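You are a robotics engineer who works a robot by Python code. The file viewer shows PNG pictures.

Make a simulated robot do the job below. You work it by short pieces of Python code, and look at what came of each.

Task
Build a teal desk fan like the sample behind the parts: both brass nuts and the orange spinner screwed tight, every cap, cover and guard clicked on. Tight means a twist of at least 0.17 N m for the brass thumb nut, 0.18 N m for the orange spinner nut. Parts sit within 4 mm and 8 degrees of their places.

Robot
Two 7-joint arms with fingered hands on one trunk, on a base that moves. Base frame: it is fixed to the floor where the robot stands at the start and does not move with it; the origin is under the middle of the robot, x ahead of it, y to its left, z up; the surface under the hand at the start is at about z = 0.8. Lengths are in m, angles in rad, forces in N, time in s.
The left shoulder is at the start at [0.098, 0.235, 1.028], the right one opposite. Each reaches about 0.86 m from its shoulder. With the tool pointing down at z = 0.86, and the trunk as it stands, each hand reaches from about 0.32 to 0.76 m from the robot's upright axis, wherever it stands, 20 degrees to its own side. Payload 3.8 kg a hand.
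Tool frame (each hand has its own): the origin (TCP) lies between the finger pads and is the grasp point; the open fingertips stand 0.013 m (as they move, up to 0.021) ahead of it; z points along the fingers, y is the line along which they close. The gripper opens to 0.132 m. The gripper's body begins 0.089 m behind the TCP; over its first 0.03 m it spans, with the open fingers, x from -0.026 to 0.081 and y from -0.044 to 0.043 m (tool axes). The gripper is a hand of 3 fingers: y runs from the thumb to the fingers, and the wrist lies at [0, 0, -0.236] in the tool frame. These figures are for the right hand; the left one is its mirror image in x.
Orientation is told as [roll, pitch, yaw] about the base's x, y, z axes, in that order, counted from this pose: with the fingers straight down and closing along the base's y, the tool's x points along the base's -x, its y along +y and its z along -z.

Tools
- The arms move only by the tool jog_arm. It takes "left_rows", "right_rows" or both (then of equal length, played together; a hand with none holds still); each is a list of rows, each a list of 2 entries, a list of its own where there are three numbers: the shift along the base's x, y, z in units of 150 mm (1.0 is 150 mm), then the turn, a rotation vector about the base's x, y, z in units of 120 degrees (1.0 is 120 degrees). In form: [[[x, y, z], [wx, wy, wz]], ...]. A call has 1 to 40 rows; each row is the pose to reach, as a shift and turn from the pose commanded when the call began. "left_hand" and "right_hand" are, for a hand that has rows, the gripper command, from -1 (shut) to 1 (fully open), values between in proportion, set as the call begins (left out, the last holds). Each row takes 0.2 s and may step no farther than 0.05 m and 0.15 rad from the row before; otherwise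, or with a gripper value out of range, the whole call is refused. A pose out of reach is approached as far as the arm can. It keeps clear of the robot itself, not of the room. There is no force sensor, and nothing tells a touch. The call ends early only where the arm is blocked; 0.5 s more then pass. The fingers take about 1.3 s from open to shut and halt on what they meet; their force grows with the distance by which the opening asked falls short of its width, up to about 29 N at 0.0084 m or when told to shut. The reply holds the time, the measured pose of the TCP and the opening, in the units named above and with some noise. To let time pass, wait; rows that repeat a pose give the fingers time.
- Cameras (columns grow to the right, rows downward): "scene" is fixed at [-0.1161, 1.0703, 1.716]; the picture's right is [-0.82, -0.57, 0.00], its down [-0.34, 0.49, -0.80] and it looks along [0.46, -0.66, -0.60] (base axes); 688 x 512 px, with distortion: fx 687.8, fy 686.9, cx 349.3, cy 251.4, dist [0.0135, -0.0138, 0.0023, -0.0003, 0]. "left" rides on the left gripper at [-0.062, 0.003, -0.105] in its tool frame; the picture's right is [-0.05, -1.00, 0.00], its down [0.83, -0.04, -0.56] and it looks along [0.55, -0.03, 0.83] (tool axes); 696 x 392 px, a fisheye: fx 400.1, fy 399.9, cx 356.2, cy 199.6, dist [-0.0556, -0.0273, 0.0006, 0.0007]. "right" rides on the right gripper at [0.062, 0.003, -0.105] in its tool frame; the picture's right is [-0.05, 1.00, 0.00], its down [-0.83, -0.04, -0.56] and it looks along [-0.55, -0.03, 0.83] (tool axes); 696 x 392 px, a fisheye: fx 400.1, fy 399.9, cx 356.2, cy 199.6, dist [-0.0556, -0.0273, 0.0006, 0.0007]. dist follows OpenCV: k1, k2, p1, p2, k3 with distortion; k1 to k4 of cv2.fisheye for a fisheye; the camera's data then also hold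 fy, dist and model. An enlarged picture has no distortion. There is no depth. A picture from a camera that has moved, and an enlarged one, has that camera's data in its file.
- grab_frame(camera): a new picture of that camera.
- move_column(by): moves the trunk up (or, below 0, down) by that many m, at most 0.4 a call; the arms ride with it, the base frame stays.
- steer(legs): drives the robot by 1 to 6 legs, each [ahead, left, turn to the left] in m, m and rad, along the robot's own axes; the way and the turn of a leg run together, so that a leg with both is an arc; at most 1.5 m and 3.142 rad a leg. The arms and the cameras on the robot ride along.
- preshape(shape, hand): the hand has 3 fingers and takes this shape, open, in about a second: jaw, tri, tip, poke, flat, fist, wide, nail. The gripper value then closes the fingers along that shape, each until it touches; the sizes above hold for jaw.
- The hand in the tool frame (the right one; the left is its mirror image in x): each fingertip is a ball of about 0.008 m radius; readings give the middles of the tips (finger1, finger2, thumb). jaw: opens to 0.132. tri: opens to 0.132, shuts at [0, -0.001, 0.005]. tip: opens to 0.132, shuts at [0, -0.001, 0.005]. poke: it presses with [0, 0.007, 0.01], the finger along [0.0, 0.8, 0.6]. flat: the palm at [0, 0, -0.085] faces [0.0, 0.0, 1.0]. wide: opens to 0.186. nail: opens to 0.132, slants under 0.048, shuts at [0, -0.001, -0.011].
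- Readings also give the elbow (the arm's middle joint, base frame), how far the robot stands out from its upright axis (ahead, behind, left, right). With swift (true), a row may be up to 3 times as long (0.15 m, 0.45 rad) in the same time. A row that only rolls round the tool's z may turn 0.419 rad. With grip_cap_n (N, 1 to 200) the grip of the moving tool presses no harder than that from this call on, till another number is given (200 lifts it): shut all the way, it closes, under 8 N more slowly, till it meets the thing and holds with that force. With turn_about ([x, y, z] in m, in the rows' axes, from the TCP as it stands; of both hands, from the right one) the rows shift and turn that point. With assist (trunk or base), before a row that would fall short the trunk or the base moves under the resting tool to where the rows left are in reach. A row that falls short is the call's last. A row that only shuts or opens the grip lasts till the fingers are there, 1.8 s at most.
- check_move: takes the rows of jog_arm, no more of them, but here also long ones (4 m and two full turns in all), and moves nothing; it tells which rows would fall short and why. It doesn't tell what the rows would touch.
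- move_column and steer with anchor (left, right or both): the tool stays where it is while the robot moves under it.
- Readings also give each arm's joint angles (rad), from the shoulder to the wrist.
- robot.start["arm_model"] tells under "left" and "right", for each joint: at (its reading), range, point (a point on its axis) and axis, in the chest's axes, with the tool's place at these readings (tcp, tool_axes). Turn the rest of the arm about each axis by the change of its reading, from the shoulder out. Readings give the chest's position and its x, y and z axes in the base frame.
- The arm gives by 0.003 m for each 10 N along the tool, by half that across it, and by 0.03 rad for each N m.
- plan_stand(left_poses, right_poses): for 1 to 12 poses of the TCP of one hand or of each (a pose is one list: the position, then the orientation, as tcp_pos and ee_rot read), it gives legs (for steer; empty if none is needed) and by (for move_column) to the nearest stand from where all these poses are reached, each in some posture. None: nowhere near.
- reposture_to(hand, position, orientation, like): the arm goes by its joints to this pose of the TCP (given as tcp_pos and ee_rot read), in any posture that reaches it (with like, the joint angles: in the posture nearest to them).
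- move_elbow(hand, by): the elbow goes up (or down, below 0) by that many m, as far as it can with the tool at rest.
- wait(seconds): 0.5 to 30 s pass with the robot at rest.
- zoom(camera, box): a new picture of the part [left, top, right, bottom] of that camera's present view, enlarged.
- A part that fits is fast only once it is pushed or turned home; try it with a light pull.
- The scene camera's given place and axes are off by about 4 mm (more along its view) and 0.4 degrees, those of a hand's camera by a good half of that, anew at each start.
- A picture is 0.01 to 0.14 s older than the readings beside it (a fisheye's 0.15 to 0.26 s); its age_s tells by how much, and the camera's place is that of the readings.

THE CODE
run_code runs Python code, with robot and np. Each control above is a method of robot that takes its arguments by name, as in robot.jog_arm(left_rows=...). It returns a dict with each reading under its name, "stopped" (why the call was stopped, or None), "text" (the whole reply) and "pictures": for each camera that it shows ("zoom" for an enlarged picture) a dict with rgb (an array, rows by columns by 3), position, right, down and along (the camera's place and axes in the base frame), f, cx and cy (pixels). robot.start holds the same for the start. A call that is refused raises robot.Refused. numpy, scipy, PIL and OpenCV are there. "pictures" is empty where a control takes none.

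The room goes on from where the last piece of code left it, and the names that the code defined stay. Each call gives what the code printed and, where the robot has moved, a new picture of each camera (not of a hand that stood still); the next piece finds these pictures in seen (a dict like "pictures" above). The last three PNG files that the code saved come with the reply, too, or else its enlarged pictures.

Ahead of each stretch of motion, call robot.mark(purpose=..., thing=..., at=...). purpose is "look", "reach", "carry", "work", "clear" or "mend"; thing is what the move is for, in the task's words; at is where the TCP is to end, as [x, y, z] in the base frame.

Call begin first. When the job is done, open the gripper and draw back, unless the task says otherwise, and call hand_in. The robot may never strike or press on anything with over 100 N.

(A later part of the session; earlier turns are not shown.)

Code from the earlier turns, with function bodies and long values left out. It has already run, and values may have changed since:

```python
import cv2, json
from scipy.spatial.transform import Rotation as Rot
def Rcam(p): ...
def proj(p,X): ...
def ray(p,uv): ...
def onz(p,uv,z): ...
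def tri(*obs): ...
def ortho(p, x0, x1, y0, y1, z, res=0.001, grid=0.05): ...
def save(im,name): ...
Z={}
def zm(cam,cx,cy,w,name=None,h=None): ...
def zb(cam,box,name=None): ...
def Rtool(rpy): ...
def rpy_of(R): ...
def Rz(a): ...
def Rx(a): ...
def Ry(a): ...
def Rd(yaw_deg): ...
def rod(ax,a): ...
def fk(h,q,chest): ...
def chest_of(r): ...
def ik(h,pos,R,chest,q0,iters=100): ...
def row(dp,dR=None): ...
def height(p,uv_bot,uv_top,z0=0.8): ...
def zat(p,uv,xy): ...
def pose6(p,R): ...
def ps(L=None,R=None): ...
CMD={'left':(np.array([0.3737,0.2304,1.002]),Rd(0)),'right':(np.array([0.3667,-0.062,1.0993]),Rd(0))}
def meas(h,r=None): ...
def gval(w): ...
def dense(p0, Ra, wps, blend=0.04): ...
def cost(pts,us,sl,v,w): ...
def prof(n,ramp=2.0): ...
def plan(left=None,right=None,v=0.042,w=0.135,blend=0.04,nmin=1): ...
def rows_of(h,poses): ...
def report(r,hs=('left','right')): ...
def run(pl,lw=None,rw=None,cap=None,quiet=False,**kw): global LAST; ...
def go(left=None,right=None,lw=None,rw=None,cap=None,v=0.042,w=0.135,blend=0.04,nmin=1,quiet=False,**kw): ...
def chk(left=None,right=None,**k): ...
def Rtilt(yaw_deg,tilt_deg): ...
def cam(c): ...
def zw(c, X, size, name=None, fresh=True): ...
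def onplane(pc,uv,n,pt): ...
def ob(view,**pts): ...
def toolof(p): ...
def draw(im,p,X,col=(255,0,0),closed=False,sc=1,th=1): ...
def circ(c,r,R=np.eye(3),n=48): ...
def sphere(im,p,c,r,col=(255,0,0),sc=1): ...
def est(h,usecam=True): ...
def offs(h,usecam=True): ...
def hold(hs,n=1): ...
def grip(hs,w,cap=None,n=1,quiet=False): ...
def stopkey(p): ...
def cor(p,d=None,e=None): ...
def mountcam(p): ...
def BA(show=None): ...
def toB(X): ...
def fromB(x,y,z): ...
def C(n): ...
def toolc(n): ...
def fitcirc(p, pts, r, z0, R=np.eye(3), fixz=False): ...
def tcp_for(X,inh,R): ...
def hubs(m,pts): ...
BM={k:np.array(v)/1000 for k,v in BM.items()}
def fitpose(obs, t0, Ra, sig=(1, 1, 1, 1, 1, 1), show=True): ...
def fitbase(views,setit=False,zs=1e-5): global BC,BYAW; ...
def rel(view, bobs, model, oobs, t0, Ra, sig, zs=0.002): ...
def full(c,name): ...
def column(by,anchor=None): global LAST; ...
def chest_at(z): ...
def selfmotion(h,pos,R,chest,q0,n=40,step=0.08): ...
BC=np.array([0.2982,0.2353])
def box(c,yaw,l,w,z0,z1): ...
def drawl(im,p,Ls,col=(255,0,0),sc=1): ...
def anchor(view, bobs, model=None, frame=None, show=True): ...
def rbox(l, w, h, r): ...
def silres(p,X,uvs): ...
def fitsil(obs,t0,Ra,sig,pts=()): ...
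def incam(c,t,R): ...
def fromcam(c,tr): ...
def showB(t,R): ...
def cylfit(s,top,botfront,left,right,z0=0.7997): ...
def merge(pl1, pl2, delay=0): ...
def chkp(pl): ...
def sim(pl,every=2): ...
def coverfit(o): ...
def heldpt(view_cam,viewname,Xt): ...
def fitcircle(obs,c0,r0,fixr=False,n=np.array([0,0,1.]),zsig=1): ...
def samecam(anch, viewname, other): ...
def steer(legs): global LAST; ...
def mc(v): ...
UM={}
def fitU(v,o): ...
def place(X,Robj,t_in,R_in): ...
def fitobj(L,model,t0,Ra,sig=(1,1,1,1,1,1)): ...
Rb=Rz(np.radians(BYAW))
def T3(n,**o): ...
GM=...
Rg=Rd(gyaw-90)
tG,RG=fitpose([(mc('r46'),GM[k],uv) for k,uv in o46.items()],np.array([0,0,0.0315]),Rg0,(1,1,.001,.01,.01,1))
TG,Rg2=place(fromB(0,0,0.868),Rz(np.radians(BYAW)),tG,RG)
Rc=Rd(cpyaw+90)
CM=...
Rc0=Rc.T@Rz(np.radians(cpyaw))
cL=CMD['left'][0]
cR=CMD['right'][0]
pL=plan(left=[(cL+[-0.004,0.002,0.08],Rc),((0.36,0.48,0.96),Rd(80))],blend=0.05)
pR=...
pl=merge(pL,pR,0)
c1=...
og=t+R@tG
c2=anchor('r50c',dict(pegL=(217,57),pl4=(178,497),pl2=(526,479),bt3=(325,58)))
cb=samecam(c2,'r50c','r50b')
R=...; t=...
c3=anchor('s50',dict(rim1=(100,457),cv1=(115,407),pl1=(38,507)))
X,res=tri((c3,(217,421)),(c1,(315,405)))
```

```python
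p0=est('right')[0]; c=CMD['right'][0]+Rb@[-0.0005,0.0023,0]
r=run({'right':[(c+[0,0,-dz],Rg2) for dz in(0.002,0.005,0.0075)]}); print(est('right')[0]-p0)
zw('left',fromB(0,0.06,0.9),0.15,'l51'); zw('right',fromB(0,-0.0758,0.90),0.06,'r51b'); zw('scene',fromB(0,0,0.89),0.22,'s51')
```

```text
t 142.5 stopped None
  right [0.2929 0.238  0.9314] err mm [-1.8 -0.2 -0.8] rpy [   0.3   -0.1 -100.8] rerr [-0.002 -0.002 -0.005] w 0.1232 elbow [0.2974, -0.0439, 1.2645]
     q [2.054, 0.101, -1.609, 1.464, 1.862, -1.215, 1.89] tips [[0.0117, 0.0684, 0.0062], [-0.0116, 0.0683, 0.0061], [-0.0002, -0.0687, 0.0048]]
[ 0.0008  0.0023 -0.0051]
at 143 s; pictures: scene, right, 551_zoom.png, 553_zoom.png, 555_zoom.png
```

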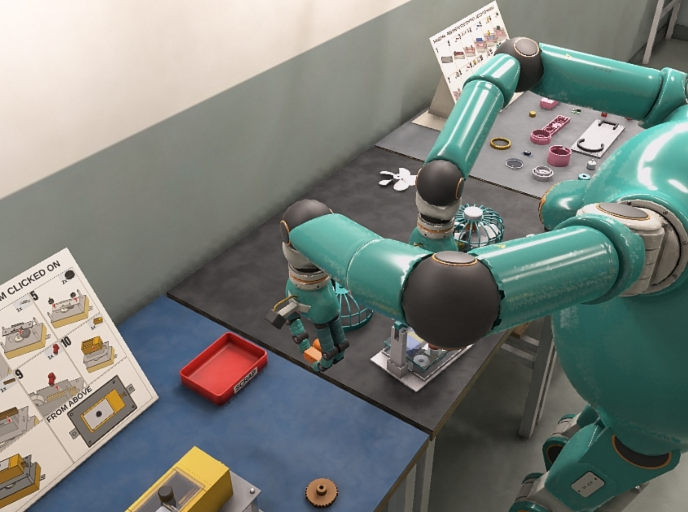

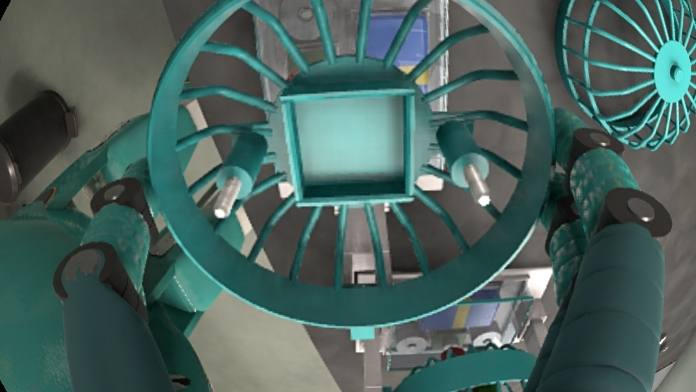

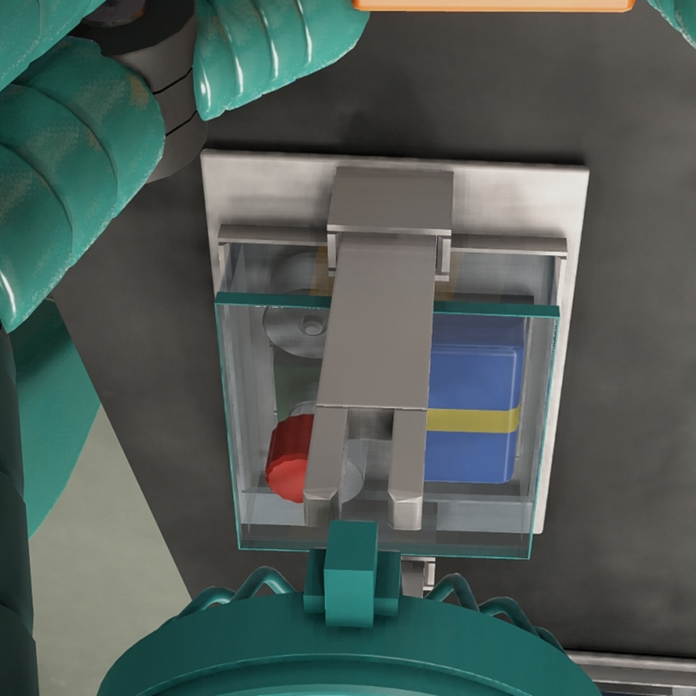

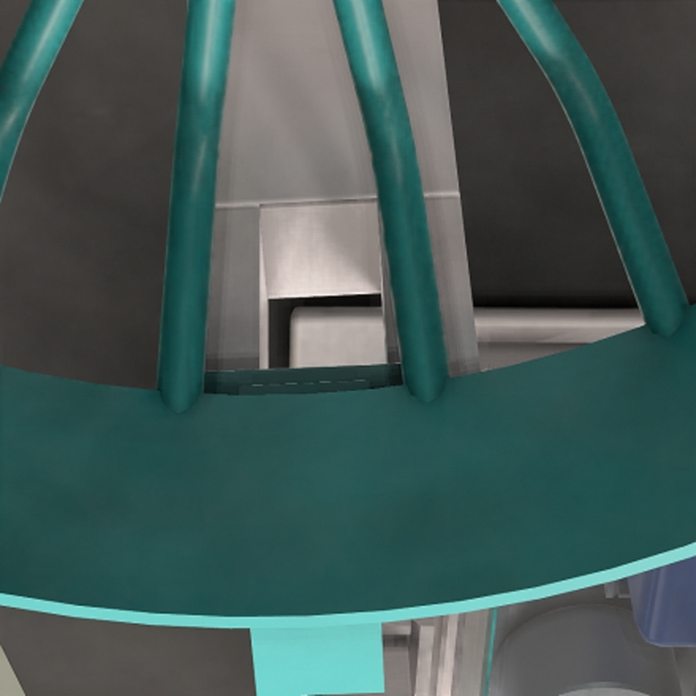

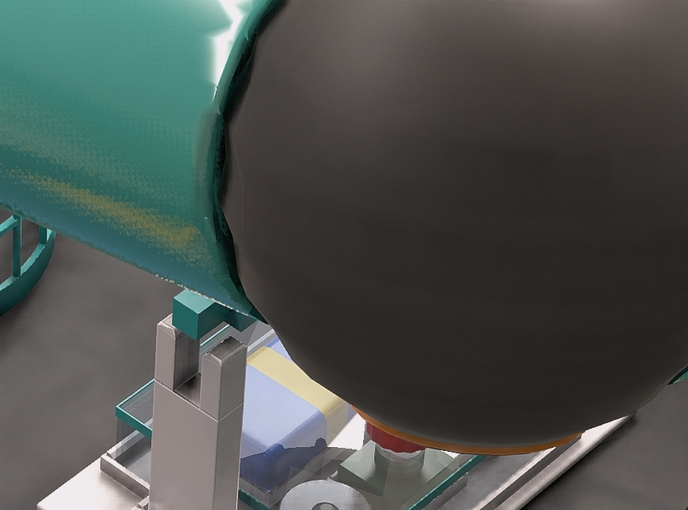

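```python
c1=anchor('l51',dict(sLb=(328,229),sLa=(452,234),rim3=(218,239),rim1=(568,252),cv3=(214,304),cv1=(560,315),cv4=(239,549),cv2=(532,558)),show=False)
for a_,b_ in[((197,338),(329,520)),((173,323),(377,522))]:
    X,res=tri((c3,a_),(c1,b_)); print(toB(X)*1000,res)
print('slot L',toB(onz(c1,(349,408),0.8843))*1000,toB(onz(c1,(393,409),0.8843))*1000)
def slotR(v,a_,b_,zg):
    m=mc(v); n=RG[:,2]; P=[RG.T@(onplane(m,uv,n,tG+n*(0.8843-zg))-tG)*1000 for uv in(a_,b_)]; print('slot R inner edge in guard frame',P)
slotR('r50b',(241,185),(358,180),0.9048); slotR('r51b',(260,205),(378,200),0.8990)
```

```text
[ -6.3431  84.9542 916.0821] [0.0007 0.0007]
[  3.6717  84.4527 915.6283] [0.0005 0.0005]
slot L [ -5.5552  82.0017 884.3   ] [  4.7338  82.1903 884.3   ]
slot R inner edge in guard frame [array([ -4.7675, -65.6865, -20.5   ]), array([  5.9083, -65.7391, -20.5   ])]
slot R inner edge in guard frame [array([ -3.7815, -69.1759, -14.7   ]), array([  6.9255, -69.2216, -14.7   ])]
at 143 s; pictures: none, as the robot has not moved
```

```python
z0=est('right')[0][2]; c=CMD['right'][0]+Rb@[0.0011,0,0]
r=run({'right':[(c+[0,0,-dz],Rg2) for dz in(0.001,0.004,0.008,0.012,0.015)]})
dz=z0-est('right')[0][2]; print(dz)
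if dz>0.0125:
    r=run({'right':[(c+[0,0,-dz],Rg2) for dz in(0.019,0.024,0.028,0.031,0.032)]}); print(z0-est('right')[0][2])
zw('left',fromB(0,0.06,0.9),0.15,'l52'); zw('right',fromB(0,-0.0758,0.90),0.06,'r52b'); zw('scene',fromB(0,0,0.89),0.22,'s52')
```

```text
t 143.8 stopped None
  right [0.2938 0.2367 0.9169] err mm [-2.  -1.3 -0.3] rpy [   0.2   -0.1 -100.6] rerr [-0.001  0.001 -0.002] w 0.1232 elbow [0.2998, -0.0423, 1.2555]
     q [2.032, 0.091, -1.628, 1.464, 1.84, -1.196, 1.897] tips [[0.0117, 0.0684, 0.0062], [-0.0116, 0.0683, 0.0061], [-0.0002, -0.0687, 0.0048]]
0.014917073578034734
t 145.1 stopped None
  right [0.2934 0.2375 0.9003] err mm [-2.4 -0.5  0.1] rpy [   0.3   -0.1 -100.7] rerr [-0.002 -0.002 -0.003] w 0.1231 elbow [0.3036, -0.0412, 1.2491]
     q [2.007, 0.072, -1.646, 1.449, 1.819, -1.178, 1.897] tips [[0.0117, 0.0684, 0.0062], [-0.0116, 0.0683, 0.0061], [-0.0002, -0.0687, 0.0048]]
0.030580856528884204
at 145 s; pictures: scene, right, 563_zoom.png, 565_zoom.png, 567_zoom.png
```

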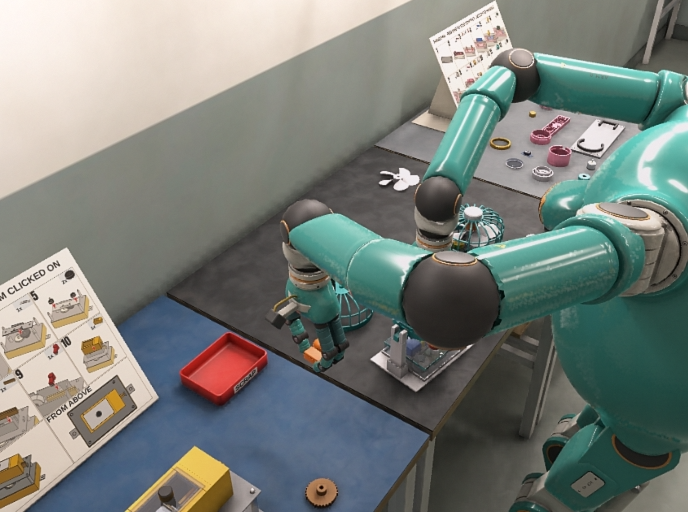

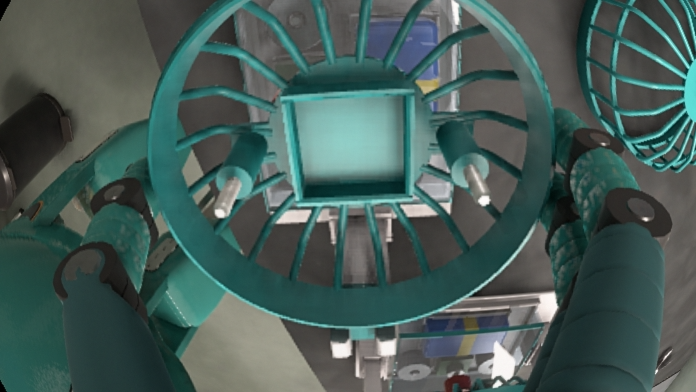

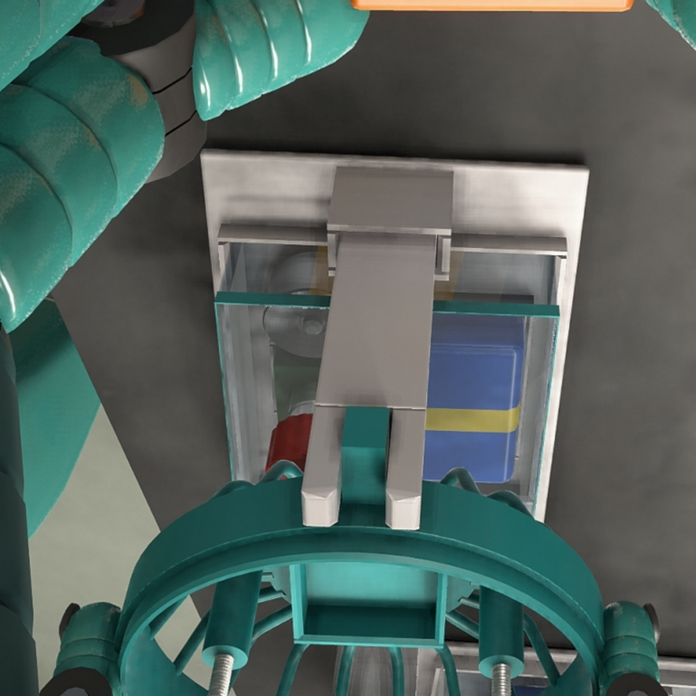

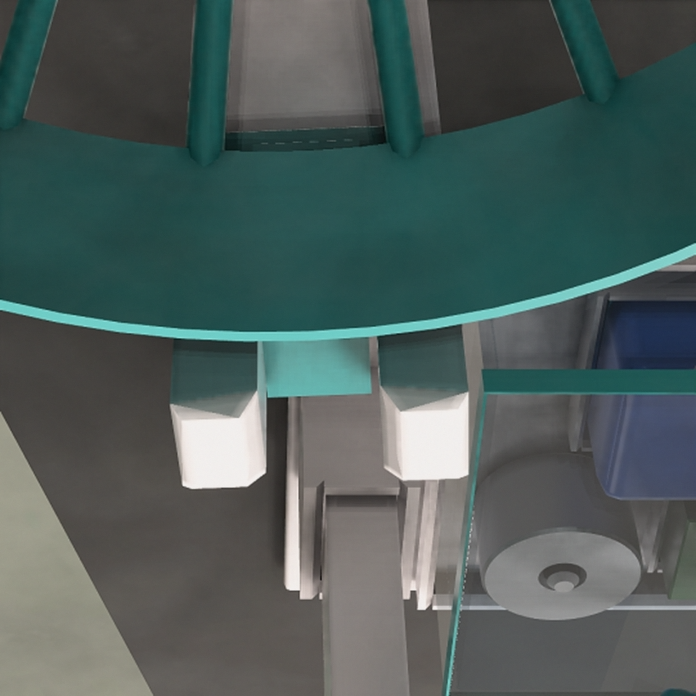

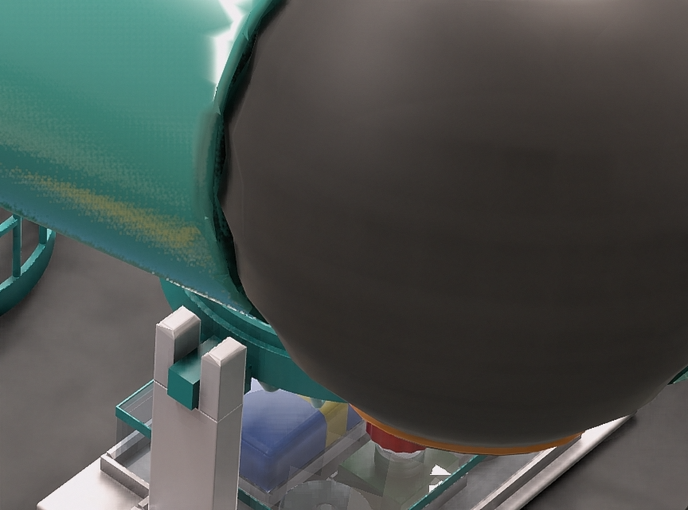

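```python
c0=CMD['right'][0].copy(); robot.mark(purpose='work',thing='teal rear guard: press home and check',at=list(c0-[0,0,0.001]))
r=run({'right':[(c0+[0,0,-dz],Rg2) for dz in(0.002,0.005,0.008,0.0085)]},rw=0,cap=29)
zw('left',fromB(0,0.06,0.9),0.15,'l53')
r=run({'right':[(c0+[0,0,dz],Rg2) for dz in(-0.003,0.001,0.003)]})
zw('left',fromB(0,0.06,0.9),0.15,'l54')
save(np.hstack([cv2.resize(Z[k]['rgb'][200:600,260:480],None,fx=2,fy=2,interpolation=cv2.INTER_CUBIC) for k in('l52','l53','l54')]),'a.png')
```

```text
t 146.1 stopped None
  right [0.2941 0.2383 0.8995] err mm [-1.7  0.3  7.8] rpy [   0.3    0.2 -100.8] rerr [ 0.003 -0.003 -0.005] w 0.1188 elbow [0.3038, -0.0403, 1.2428]
     q [1.998, 0.07, -1.646, 1.445, 1.813, -1.175, 1.897] tips [[0.0119, 0.0691, 0.0051], [-0.0121, 0.0678, 0.005], [-0.0003, -0.0684, 0.0053]]
t 147.0 stopped None
  right [0.2928 0.2374 0.903 ] err mm [-3.  -0.6 -0.2] rpy [   0.4   -0.1 -100.6] rerr [-0.003 -0.003 -0.002] w 0.1188 elbow [0.3005, -0.0406, 1.2463]
     q [2.007, 0.073, -1.641, 1.454, 1.813, -1.183, 1.902] tips [[0.0119, 0.0691, 0.0051], [-0.0121, 0.0678, 0.005], [-0.0003, -0.0684, 0.0053]]
at 147 s; pictures: scene, right, a.png
```

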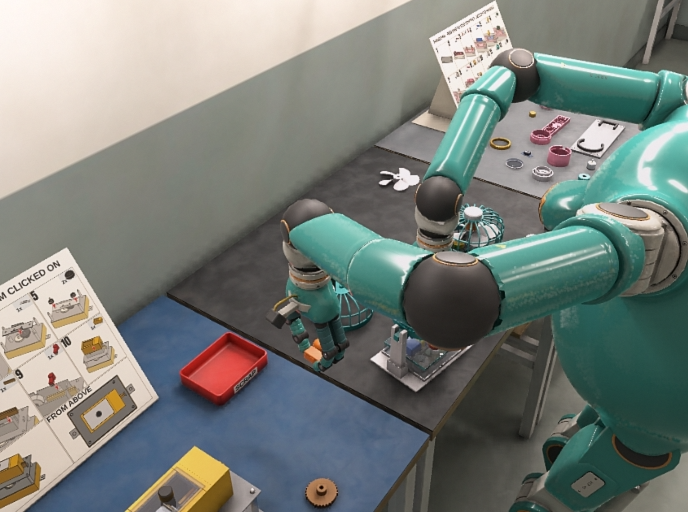

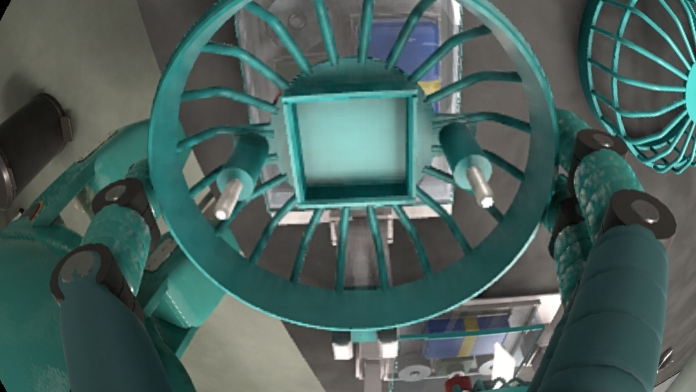

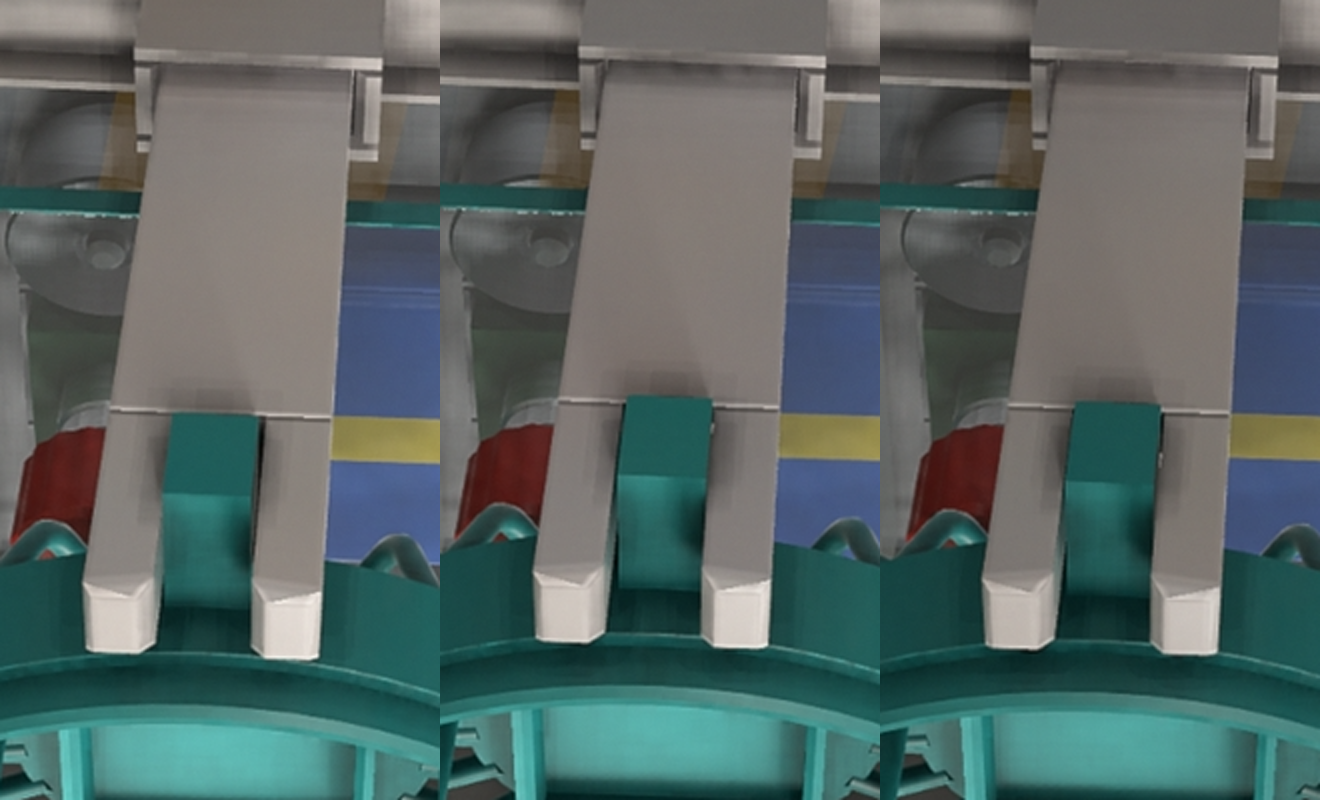

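```python
import inspect
for h in ('left','right'):
    print(h, CMD[h][0], rpy_of(CMD[h][1]))
print(c0)
```

```text
left [0.36 0.48 0.96] [0.     0.     1.3963]
right [0.2958 0.238  0.9032] [ 0.0037  0.0005 -1.7535]
[0.2958 0.238  0.9002]
at 147 s; pictures: none, as the robot has not moved
```

```python
q=full('left','l55'); save(q['rgb'],'a.png') if False else None
print(CM); print(UM); print(GM)
print(Rc0)
q=zw('left',np.r_[BC,0.89],0.2,'l55z')
q=zw('scene',np.r_[BC,0.89],0.3,'s55z')
q=full('right','r55')
from PIL import Image
Image.fromarray(Z['l55z']['rgb']).save('a.png');Image.fromarray(Z['s55z']['rgb']).save('b.png');Image.fromarray(Z['r55']['rgb']).save('c.png')
```

```text
{'t1': (-0.0146, 0.0078, 0.0128), 't2': (0.0146, 0.0078, 0.0128), 't3': (0.0146, -0.0078, 0.0128), 't4': (-0.0146, -0.0078, 0.0128), 'f1': (-0.0157, 0.0085, 0), 'f2': (0.0157, 0.0085, 0), 'f3': (0.0157, -0.0085, 0), 'f4': (-0.0157, -0.0085, 0), 'k1': (-0.0157, 0.0085, 0.0106), 'k2': (0.0157, 0.0085, 0.0106)}
{'fL': array([-0.013, -0.006,  0.   ]), 'fR': array([-0.013,  0.006,  0.   ]), 'sL': array([-0.013 , -0.006 ,  0.0798]), 'sR': array([-0.013 ,  0.006 ,  0.0798]), 'cL': array([-0.013 , -0.0058,  0.1032]), 'cR': array([-0.013 ,  0.0061,  0.1022]), 'tL': array([ 0.012 , -0.0056,  0.1042]), 'tR': array([0.012 , 0.0063, 0.104 ]), 'gL': array([ 0.013, -0.006,  0.   ]), 'gR': array([0.013, 0.006, 0.   ])}
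{'stA': (-0.0356, 0, 0.0455), 'stB': (0.0356, 0, 0.0455), 'p1': (-0.0207, -0.0207, 0.0125), 'p2': (-0.0207, 0.0207, 0.0125), 'p3': (0.0207, 0.0207, 0.0125), 'p4': (0.0207, -0.0207, 0.0125), 'tMa': (-0.005, -0.084, 0.0268), 'tMb': (0.005, -0.084, 0.0268), 'tPa': (-0.005, 0.084, 0.0268), 'tPb': (0.005, 0.084, 0.0268)}
[[-0. -1.  0.]
 [-1.  0.  0.]
 [ 0.  0. -1.]]
at 147 s; pictures: a.png, b.png, c.png
```

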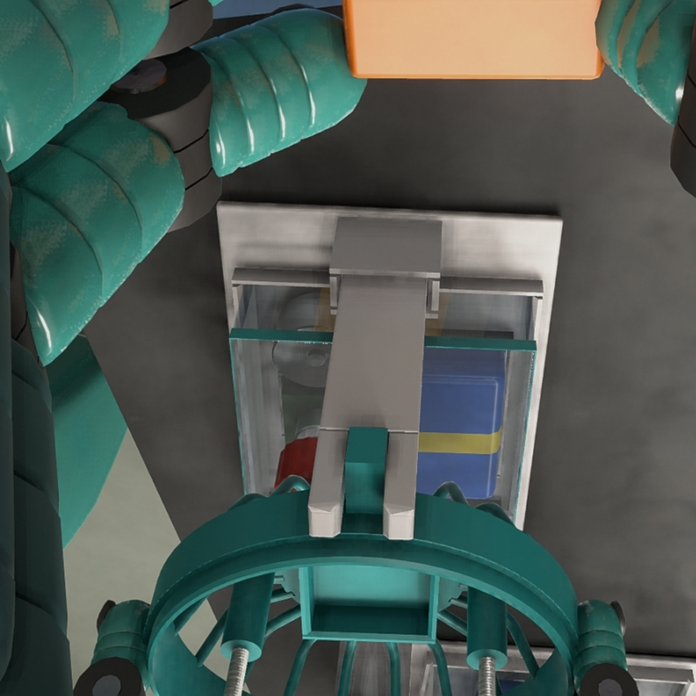

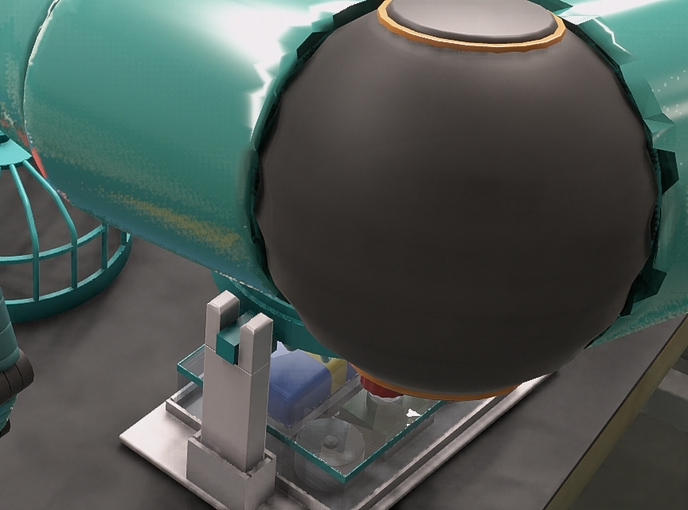

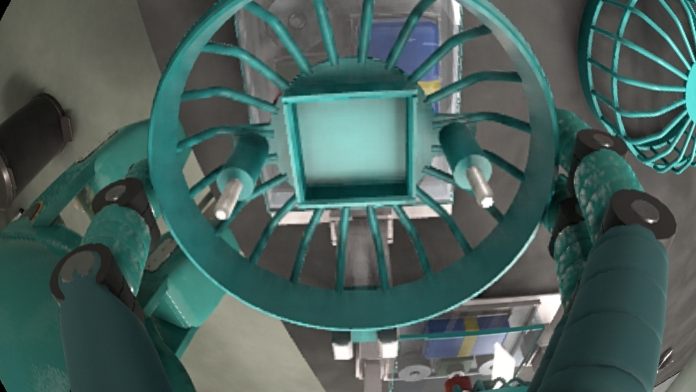

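```python
for n in ('l52','l53','l54','l55z'):
    p=Z[n]; print(n,p['rgb'].shape,p['f'],p['cx'],p['cy'],np.round(p['along'],4),np.round(p['position'],4))
print([k for k in Z if k[0] in 'ls' and any(s in k for s in('49','50','51','52','53','54'))])
im=np.hstack([Z[n]['rgb'] for n in('l52','l53','l54')]); save(im,'a.png')
```

```text
l52 (696, 696, 3) 1215.2 492.3 11.2 [-0.0703 -0.5518 -0.8311] [0.367  0.5435 1.0667]
l53 (696, 696, 3) 1209.5 490.0 14.4 [-0.0716 -0.551  -0.8315] [0.3667 0.5429 1.0659]
l54 (696, 696, 3) 1213.3 499.6 11.2 [-0.0696 -0.5509 -0.8317] [0.3681 0.5428 1.0679]
l55z (696, 696, 3) 1082.6 476.3 79.2 [-0.0696 -0.5509 -0.8317] [0.3681 0.5428 1.0679]
['l49', 's49', 'l50', 's50', 'l50b', 'l51', 's51', 'l52', 's52', 'l53', 'l54']
at 147 s; pictures: none, as the robot has not moved
```

View a.png

```text
The path a.png is not an absolute path, it should start with `/`. Maybe you meant /a.png?
```

```python
def rewarp(n,ref):
    a,b=Z[n],Z[ref]
    s=b['f']/a['f']; M=np.array([[s,0,b['cx']-s*a['cx']],[0,s,b['cy']-s*a['cy']]])
    return cv2.warpAffine(a['rgb'],M,(696,696),flags=cv2.INTER_CUBIC)
A=[rewarp(n,'l52') for n in('l52','l53','l54')]
im=np.hstack([cv2.resize(a[150:600,250:480],None,fx=2,fy=2,interpolation=cv2.INTER_CUBIC) for a in A]); save(im,'a.png')
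g=[cv2.cvtColor(a,cv2.COLOR_RGB2GRAY) for a in A]
save(np.dstack([g[0],g[2],g[2]]),'b.png')
```

```text
at 147 s; pictures: a.png, b.png
```

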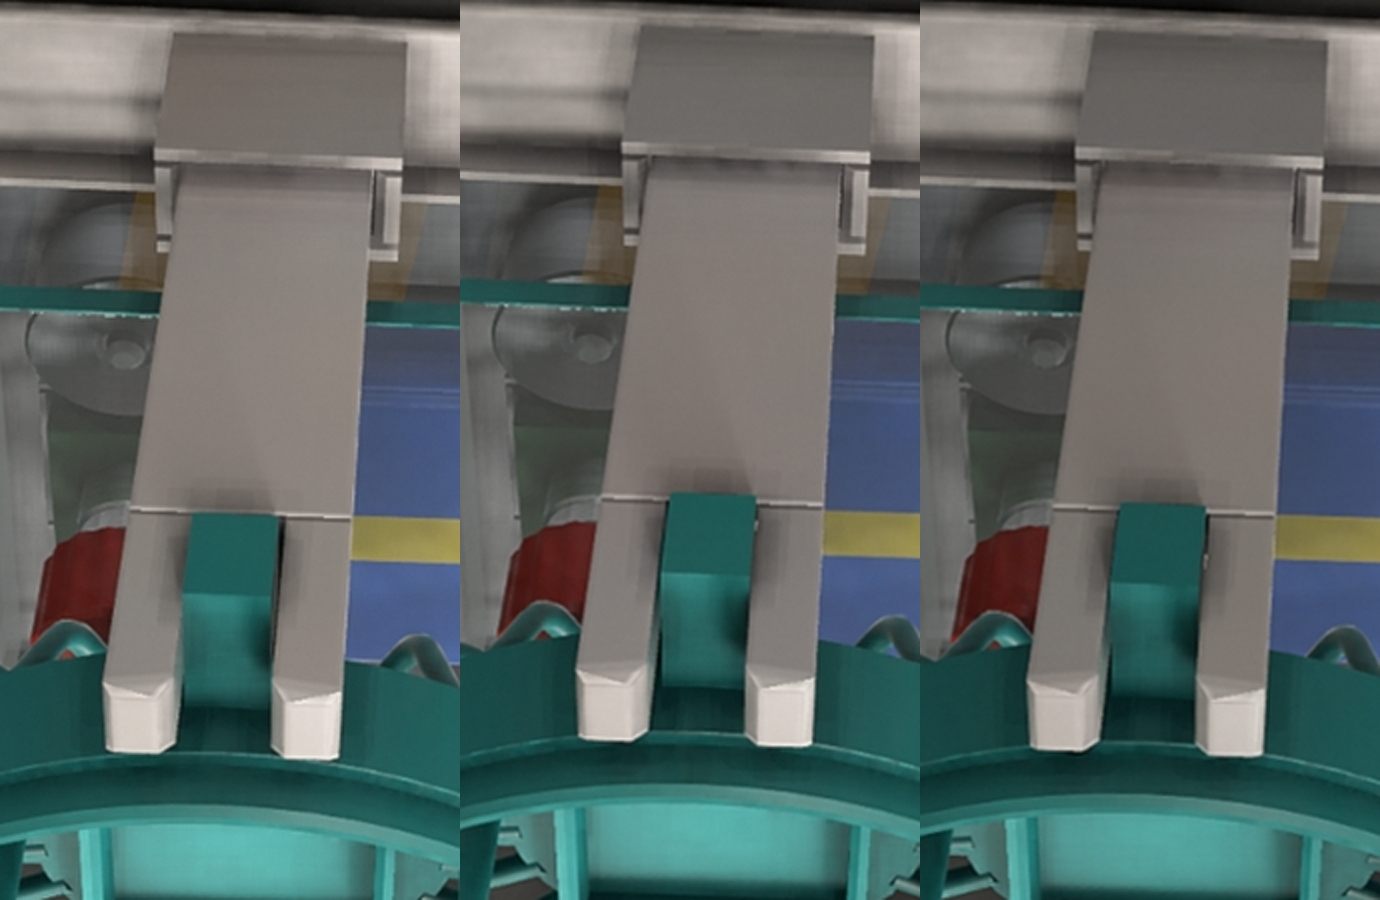

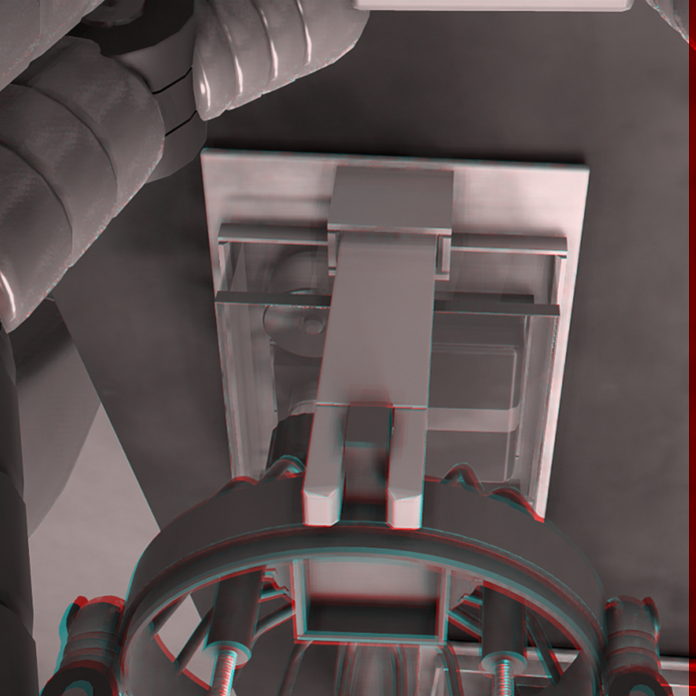

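```python
for n in('r45_cap','r45_mo','r45_ba','r34_rg','r33','s_right'):
    p=Z[n]; print(n,p['rgb'].shape,np.round(p['position'],3),np.round(p['along'],2),round(p['f']))
save(Z['r45_cap']['rgb'],'a.png');save(Z['r45_mo']['rgb'],'b.png');save(Z['r34_rg']['rgb'],'c.png')
```

```text
r45_cap (696, 696, 3) [ 0.397 -0.164  0.972] [ 0.14 -0.54 -0.83] 1583
r45_mo (696, 696, 3) [ 0.397 -0.164  0.972] [ 0.14 -0.54 -0.83] 950
r45_ba (696, 696, 3) [ 0.397 -0.164  0.972] [ 0.14 -0.54 -0.83] 649
r34_rg (696, 696, 3) [0.378 0.038 1.135] [ 0.56  0.02 -0.83] 331
r33 (696, 696, 3) [ 0.3   -0.372  0.978] [ 0.53  0.17 -0.83] 622
s_right (510, 688, 3) [-0.116  1.07   1.716] [ 0.46 -0.66 -0.6 ] 4305
at 147 s; pictures: a.png, b.png, c.png
```

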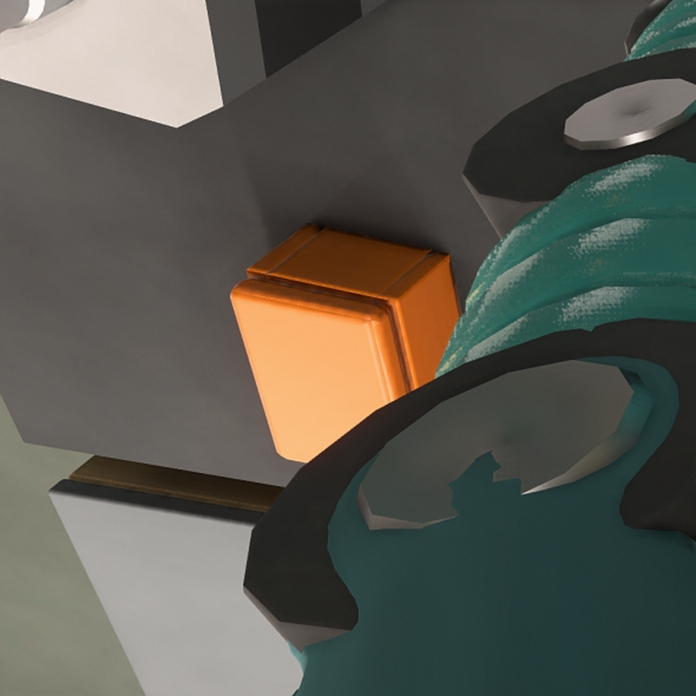

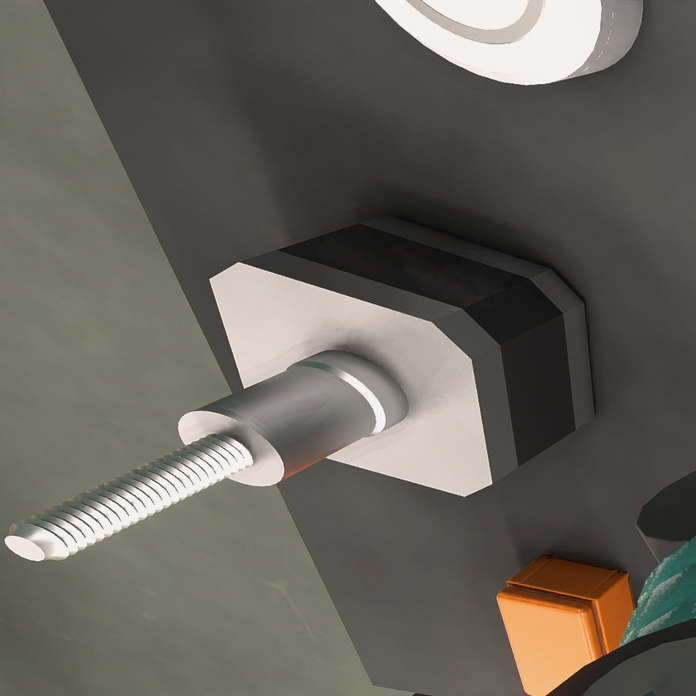

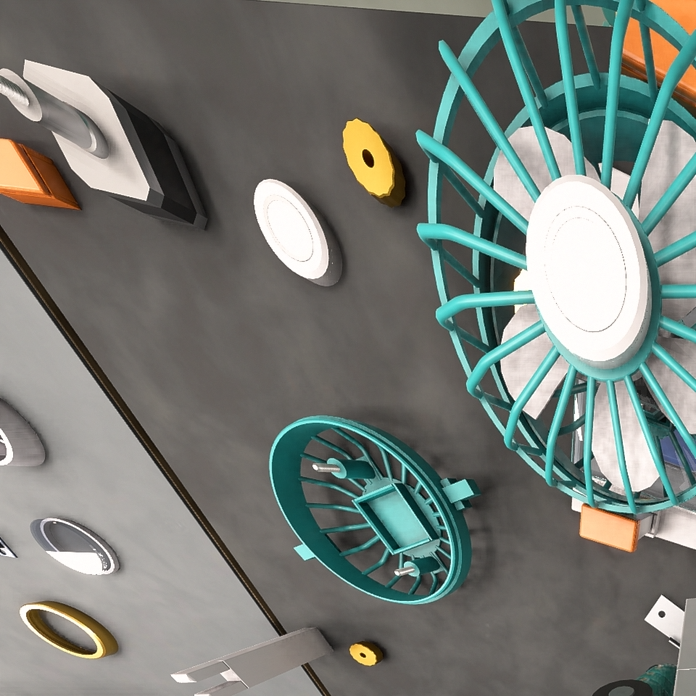

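```python
save(Z['r33']['rgb'],'a.png');save(Z['s_right']['rgb'],'b.png');save(Z['r45_ba']['rgb'],'c.png')
```

```text
at 147 s; pictures: a.png, b.png, c.png
```

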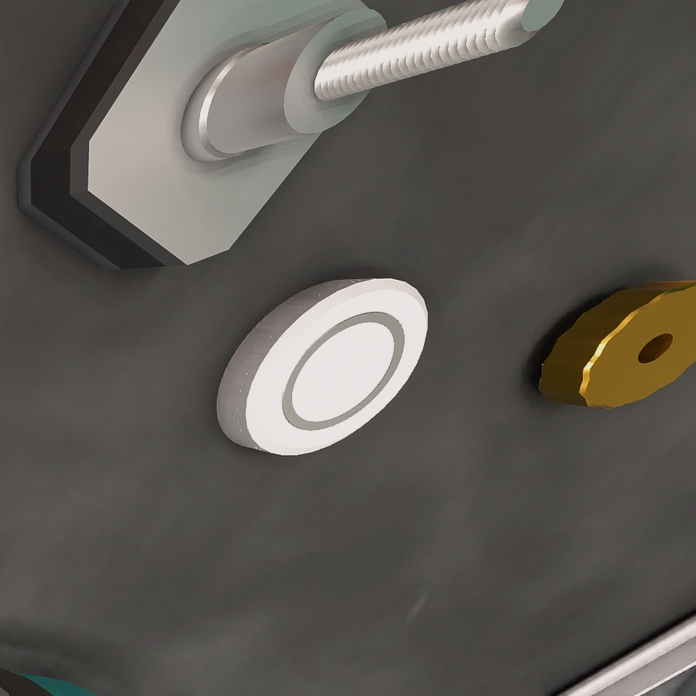

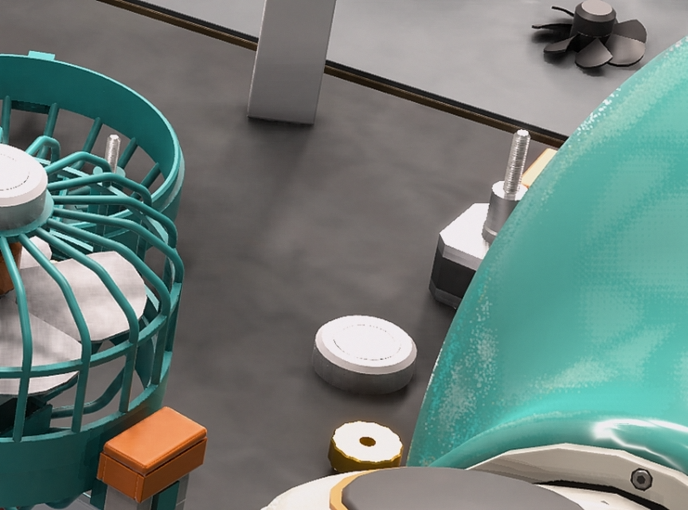

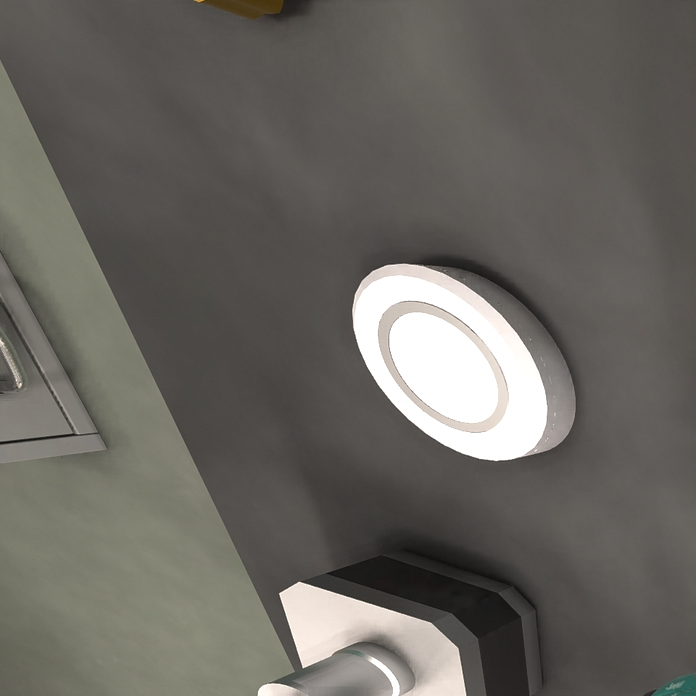

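```python
TZ=0.7997
c=C('r45_mo')
bot=[onz(c,uv,TZ) for uv in[(385,217),(550,270),(584,301),(595,412)]]
print(np.round(bot,4))
tops=[(241,263),(430,322),(470,358),(492,484)]
print(np.round([zat(c,uv,b) for uv,b in zip(tops,bot)],4))
for z in(0.822,0.824,0.826):
    T=np.array([onz(c,uv,z) for uv in [(209,278)]+tops+[(465,496)]]); print(z,np.round(T,4).tolist(),np.round(np.linalg.norm(np.diff(T,axis=0),axis=1),4))
print(tri((c,(25,546)),(C('r33'),(541,8)),(C('s_right'),(522,132))))
print(tri((c,(231,448)),(C('r33'),(335,70)),(C('s_right'),(508,189))))
c=C('r45_cap')
b=[onz(c,uv,TZ) for uv in[(312,223),(449,253)]]; print(np.round(b,4),np.linalg.norm(b[0]-b[1]))
print([np.round(zat(c,uv,x),4) for uv,x in zip([(247,271),(387,300)],b)])
print([np.round(onz(c,uv,TZ+0.0128),4) for uv in[(232,292),(374,320),(280,457)]])
c=C('r34_rg'); print([np.round(onz(c,uv,TZ),4) for uv in[(80,209),(52,162)]])
```

```text
[[ 0.2344 -0.263   0.7997]
 [ 0.2602 -0.266   0.7997]
 [ 0.2649 -0.2708  0.7997]
 [ 0.2619 -0.2955  0.7997]]
[[ 0.2344 -0.2629  0.8238]
 [ 0.2601 -0.2658  0.8242]
 [ 0.2649 -0.2708  0.8246]
 [ 0.2625 -0.2961  0.8253]]
0.822 [[0.2264, -0.2682, 0.822], [0.2323, -0.2641, 0.822], [0.258, -0.2673, 0.822], [0.2624, -0.2727, 0.822], [0.2592, -0.2991, 0.822], [0.2538, -0.3033, 0.822]] [0.0072 0.0258 0.007  0.0266 0.0069]
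0.824 [[0.2288, -0.2668, 0.824], [0.2347, -0.2627, 0.824], [0.2599, -0.2659, 0.824], [0.2643, -0.2712, 0.824], [0.2612, -0.2973, 0.824], [0.2558, -0.3014, 0.824]] [0.0071 0.0255 0.0069 0.0263 0.0068]
0.826 [[0.2312, -0.2654, 0.826], [0.237, -0.2614, 0.826], [0.2619, -0.2645, 0.826], [0.2662, -0.2697, 0.826], [0.2631, -0.2955, 0.826], [0.2578, -0.2995, 0.826]] [0.007  0.0251 0.0068 0.0259 0.0067]
(array([ 0.2452, -0.2819,  0.8701]), array([0.0009, 0.0002, 0.001 ]))
(array([ 0.2453, -0.2821,  0.8453]), array([0.0008, 0.0004, 0.0007]))
[[ 0.244  -0.3366  0.7997]
 [ 0.2604 -0.3372  0.7997]] 0.016449861788976842
[array([ 0.2439, -0.3365,  0.81  ]), array([ 0.26  , -0.3369,  0.8101])]
[array([ 0.2437, -0.3379,  0.8125]), array([ 0.2599, -0.3382,  0.8125]), array([ 0.2423, -0.3679,  0.8125])]
[array([ 0.2579, -0.3394,  0.7997]), array([ 0.2419, -0.339 ,  0.7997])]
at 147 s; pictures: none, as the robot has not moved
```

```python
MO=np.array([0.2450,-0.2821]); MOYAW=-7.2
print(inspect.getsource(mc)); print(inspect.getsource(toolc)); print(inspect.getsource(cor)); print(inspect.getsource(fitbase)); print(BM)
p,R=CMD['left']
zw('left',p+R@[0,0,0.008],0.055,'l56c'); zw('left',fromB([0,0.0758,0.89]),0.07,'l56u')
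save(Z['l56c']['rgb'],'a.png'); save(Z['l56u']['rgb'],'b.png')
```

```text
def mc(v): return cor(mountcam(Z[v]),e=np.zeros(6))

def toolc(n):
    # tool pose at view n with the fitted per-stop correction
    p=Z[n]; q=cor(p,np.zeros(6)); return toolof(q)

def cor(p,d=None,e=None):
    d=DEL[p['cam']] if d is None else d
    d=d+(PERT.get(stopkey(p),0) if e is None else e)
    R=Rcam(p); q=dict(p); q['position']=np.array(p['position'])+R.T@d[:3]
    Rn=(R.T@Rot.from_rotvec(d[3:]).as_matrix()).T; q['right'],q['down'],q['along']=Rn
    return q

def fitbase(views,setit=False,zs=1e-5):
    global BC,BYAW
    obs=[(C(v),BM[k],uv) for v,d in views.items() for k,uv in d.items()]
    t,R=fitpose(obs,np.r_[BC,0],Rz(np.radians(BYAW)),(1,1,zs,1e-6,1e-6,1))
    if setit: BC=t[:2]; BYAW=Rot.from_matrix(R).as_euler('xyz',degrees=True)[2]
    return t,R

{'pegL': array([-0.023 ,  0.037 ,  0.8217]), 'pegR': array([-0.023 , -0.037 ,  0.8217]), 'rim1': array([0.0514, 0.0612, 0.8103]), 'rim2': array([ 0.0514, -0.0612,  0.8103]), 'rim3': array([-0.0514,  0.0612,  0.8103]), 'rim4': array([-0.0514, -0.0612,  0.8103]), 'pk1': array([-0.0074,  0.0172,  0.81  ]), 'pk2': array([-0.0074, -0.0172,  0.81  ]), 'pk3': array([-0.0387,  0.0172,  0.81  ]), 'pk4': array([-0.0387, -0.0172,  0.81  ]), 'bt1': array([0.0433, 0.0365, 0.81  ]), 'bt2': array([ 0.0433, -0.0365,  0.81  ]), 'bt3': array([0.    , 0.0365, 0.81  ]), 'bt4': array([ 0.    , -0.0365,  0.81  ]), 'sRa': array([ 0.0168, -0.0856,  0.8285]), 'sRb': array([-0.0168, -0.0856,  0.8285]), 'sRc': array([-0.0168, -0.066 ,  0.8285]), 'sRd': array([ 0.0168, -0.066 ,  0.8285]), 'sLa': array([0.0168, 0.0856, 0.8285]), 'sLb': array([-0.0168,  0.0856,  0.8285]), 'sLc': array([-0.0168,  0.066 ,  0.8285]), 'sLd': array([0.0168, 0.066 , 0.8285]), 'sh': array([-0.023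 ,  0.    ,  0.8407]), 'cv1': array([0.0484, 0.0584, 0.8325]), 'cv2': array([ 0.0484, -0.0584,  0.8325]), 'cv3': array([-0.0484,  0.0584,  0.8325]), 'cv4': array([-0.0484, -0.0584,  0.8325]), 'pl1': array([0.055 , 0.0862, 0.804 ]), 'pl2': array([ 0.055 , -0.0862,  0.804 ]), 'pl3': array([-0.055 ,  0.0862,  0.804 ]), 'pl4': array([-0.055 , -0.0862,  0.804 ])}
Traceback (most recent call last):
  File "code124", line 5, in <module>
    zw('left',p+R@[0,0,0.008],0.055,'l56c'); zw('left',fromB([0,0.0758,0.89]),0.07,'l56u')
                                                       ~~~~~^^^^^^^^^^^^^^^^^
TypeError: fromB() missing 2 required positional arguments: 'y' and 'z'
at 147 s; pictures: 583_zoom.png
```

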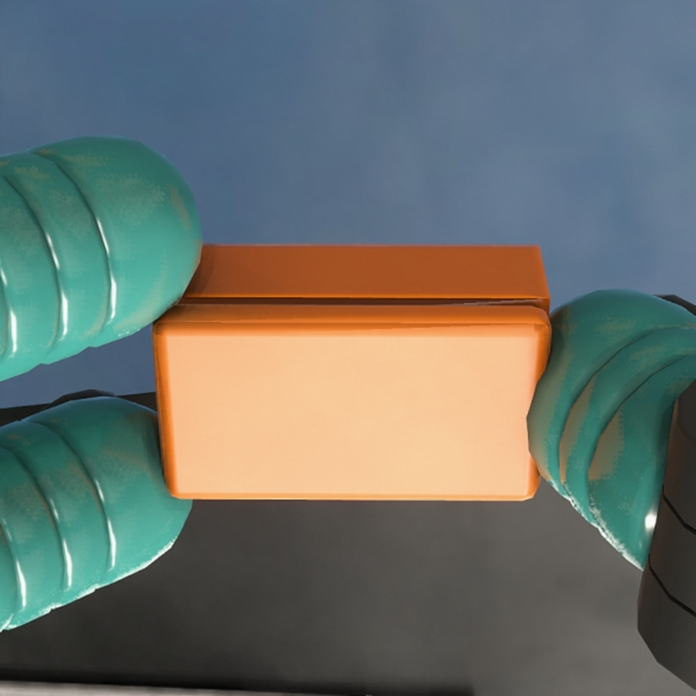

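```python
tc1,Rc1=fitpose([(mc('l56c'),CM[k],uv) for k,uv in dict(f2=(541,246),k2=(549,299),t1=(165,333),t2=(538,331),t3=(529,492),t4=(178,492)).items()],np.array([0,0,0.0145]),Rc0,(0.001,0.002,0.001,0.1,0.1,0.1))
print(np.round(Rot.from_matrix(Rc1@Rc0.T).as_rotvec(degrees=True),1))
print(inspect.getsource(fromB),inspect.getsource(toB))
zw('left',fromB(0,0.0758,0.875),0.075,'l56u')
im=Z['l56u']['rgb'].copy(); save(im,'b.png')
im=Z['l56c']['rgb'].copy(); drawl(im,mc('l56c'),[[tc1+Rc1@np.array(v) for v in L] for L in box(np.zeros(3),0,0.0315,0.017,0,0.0106)]); save(im,'a.png')
```

```text
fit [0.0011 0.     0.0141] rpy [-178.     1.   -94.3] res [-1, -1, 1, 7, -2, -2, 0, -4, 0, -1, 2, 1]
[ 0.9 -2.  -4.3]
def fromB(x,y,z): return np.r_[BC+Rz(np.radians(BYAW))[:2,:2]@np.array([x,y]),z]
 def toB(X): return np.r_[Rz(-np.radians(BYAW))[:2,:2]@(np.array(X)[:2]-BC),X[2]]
at 147 s; pictures: b.png, a.png
```

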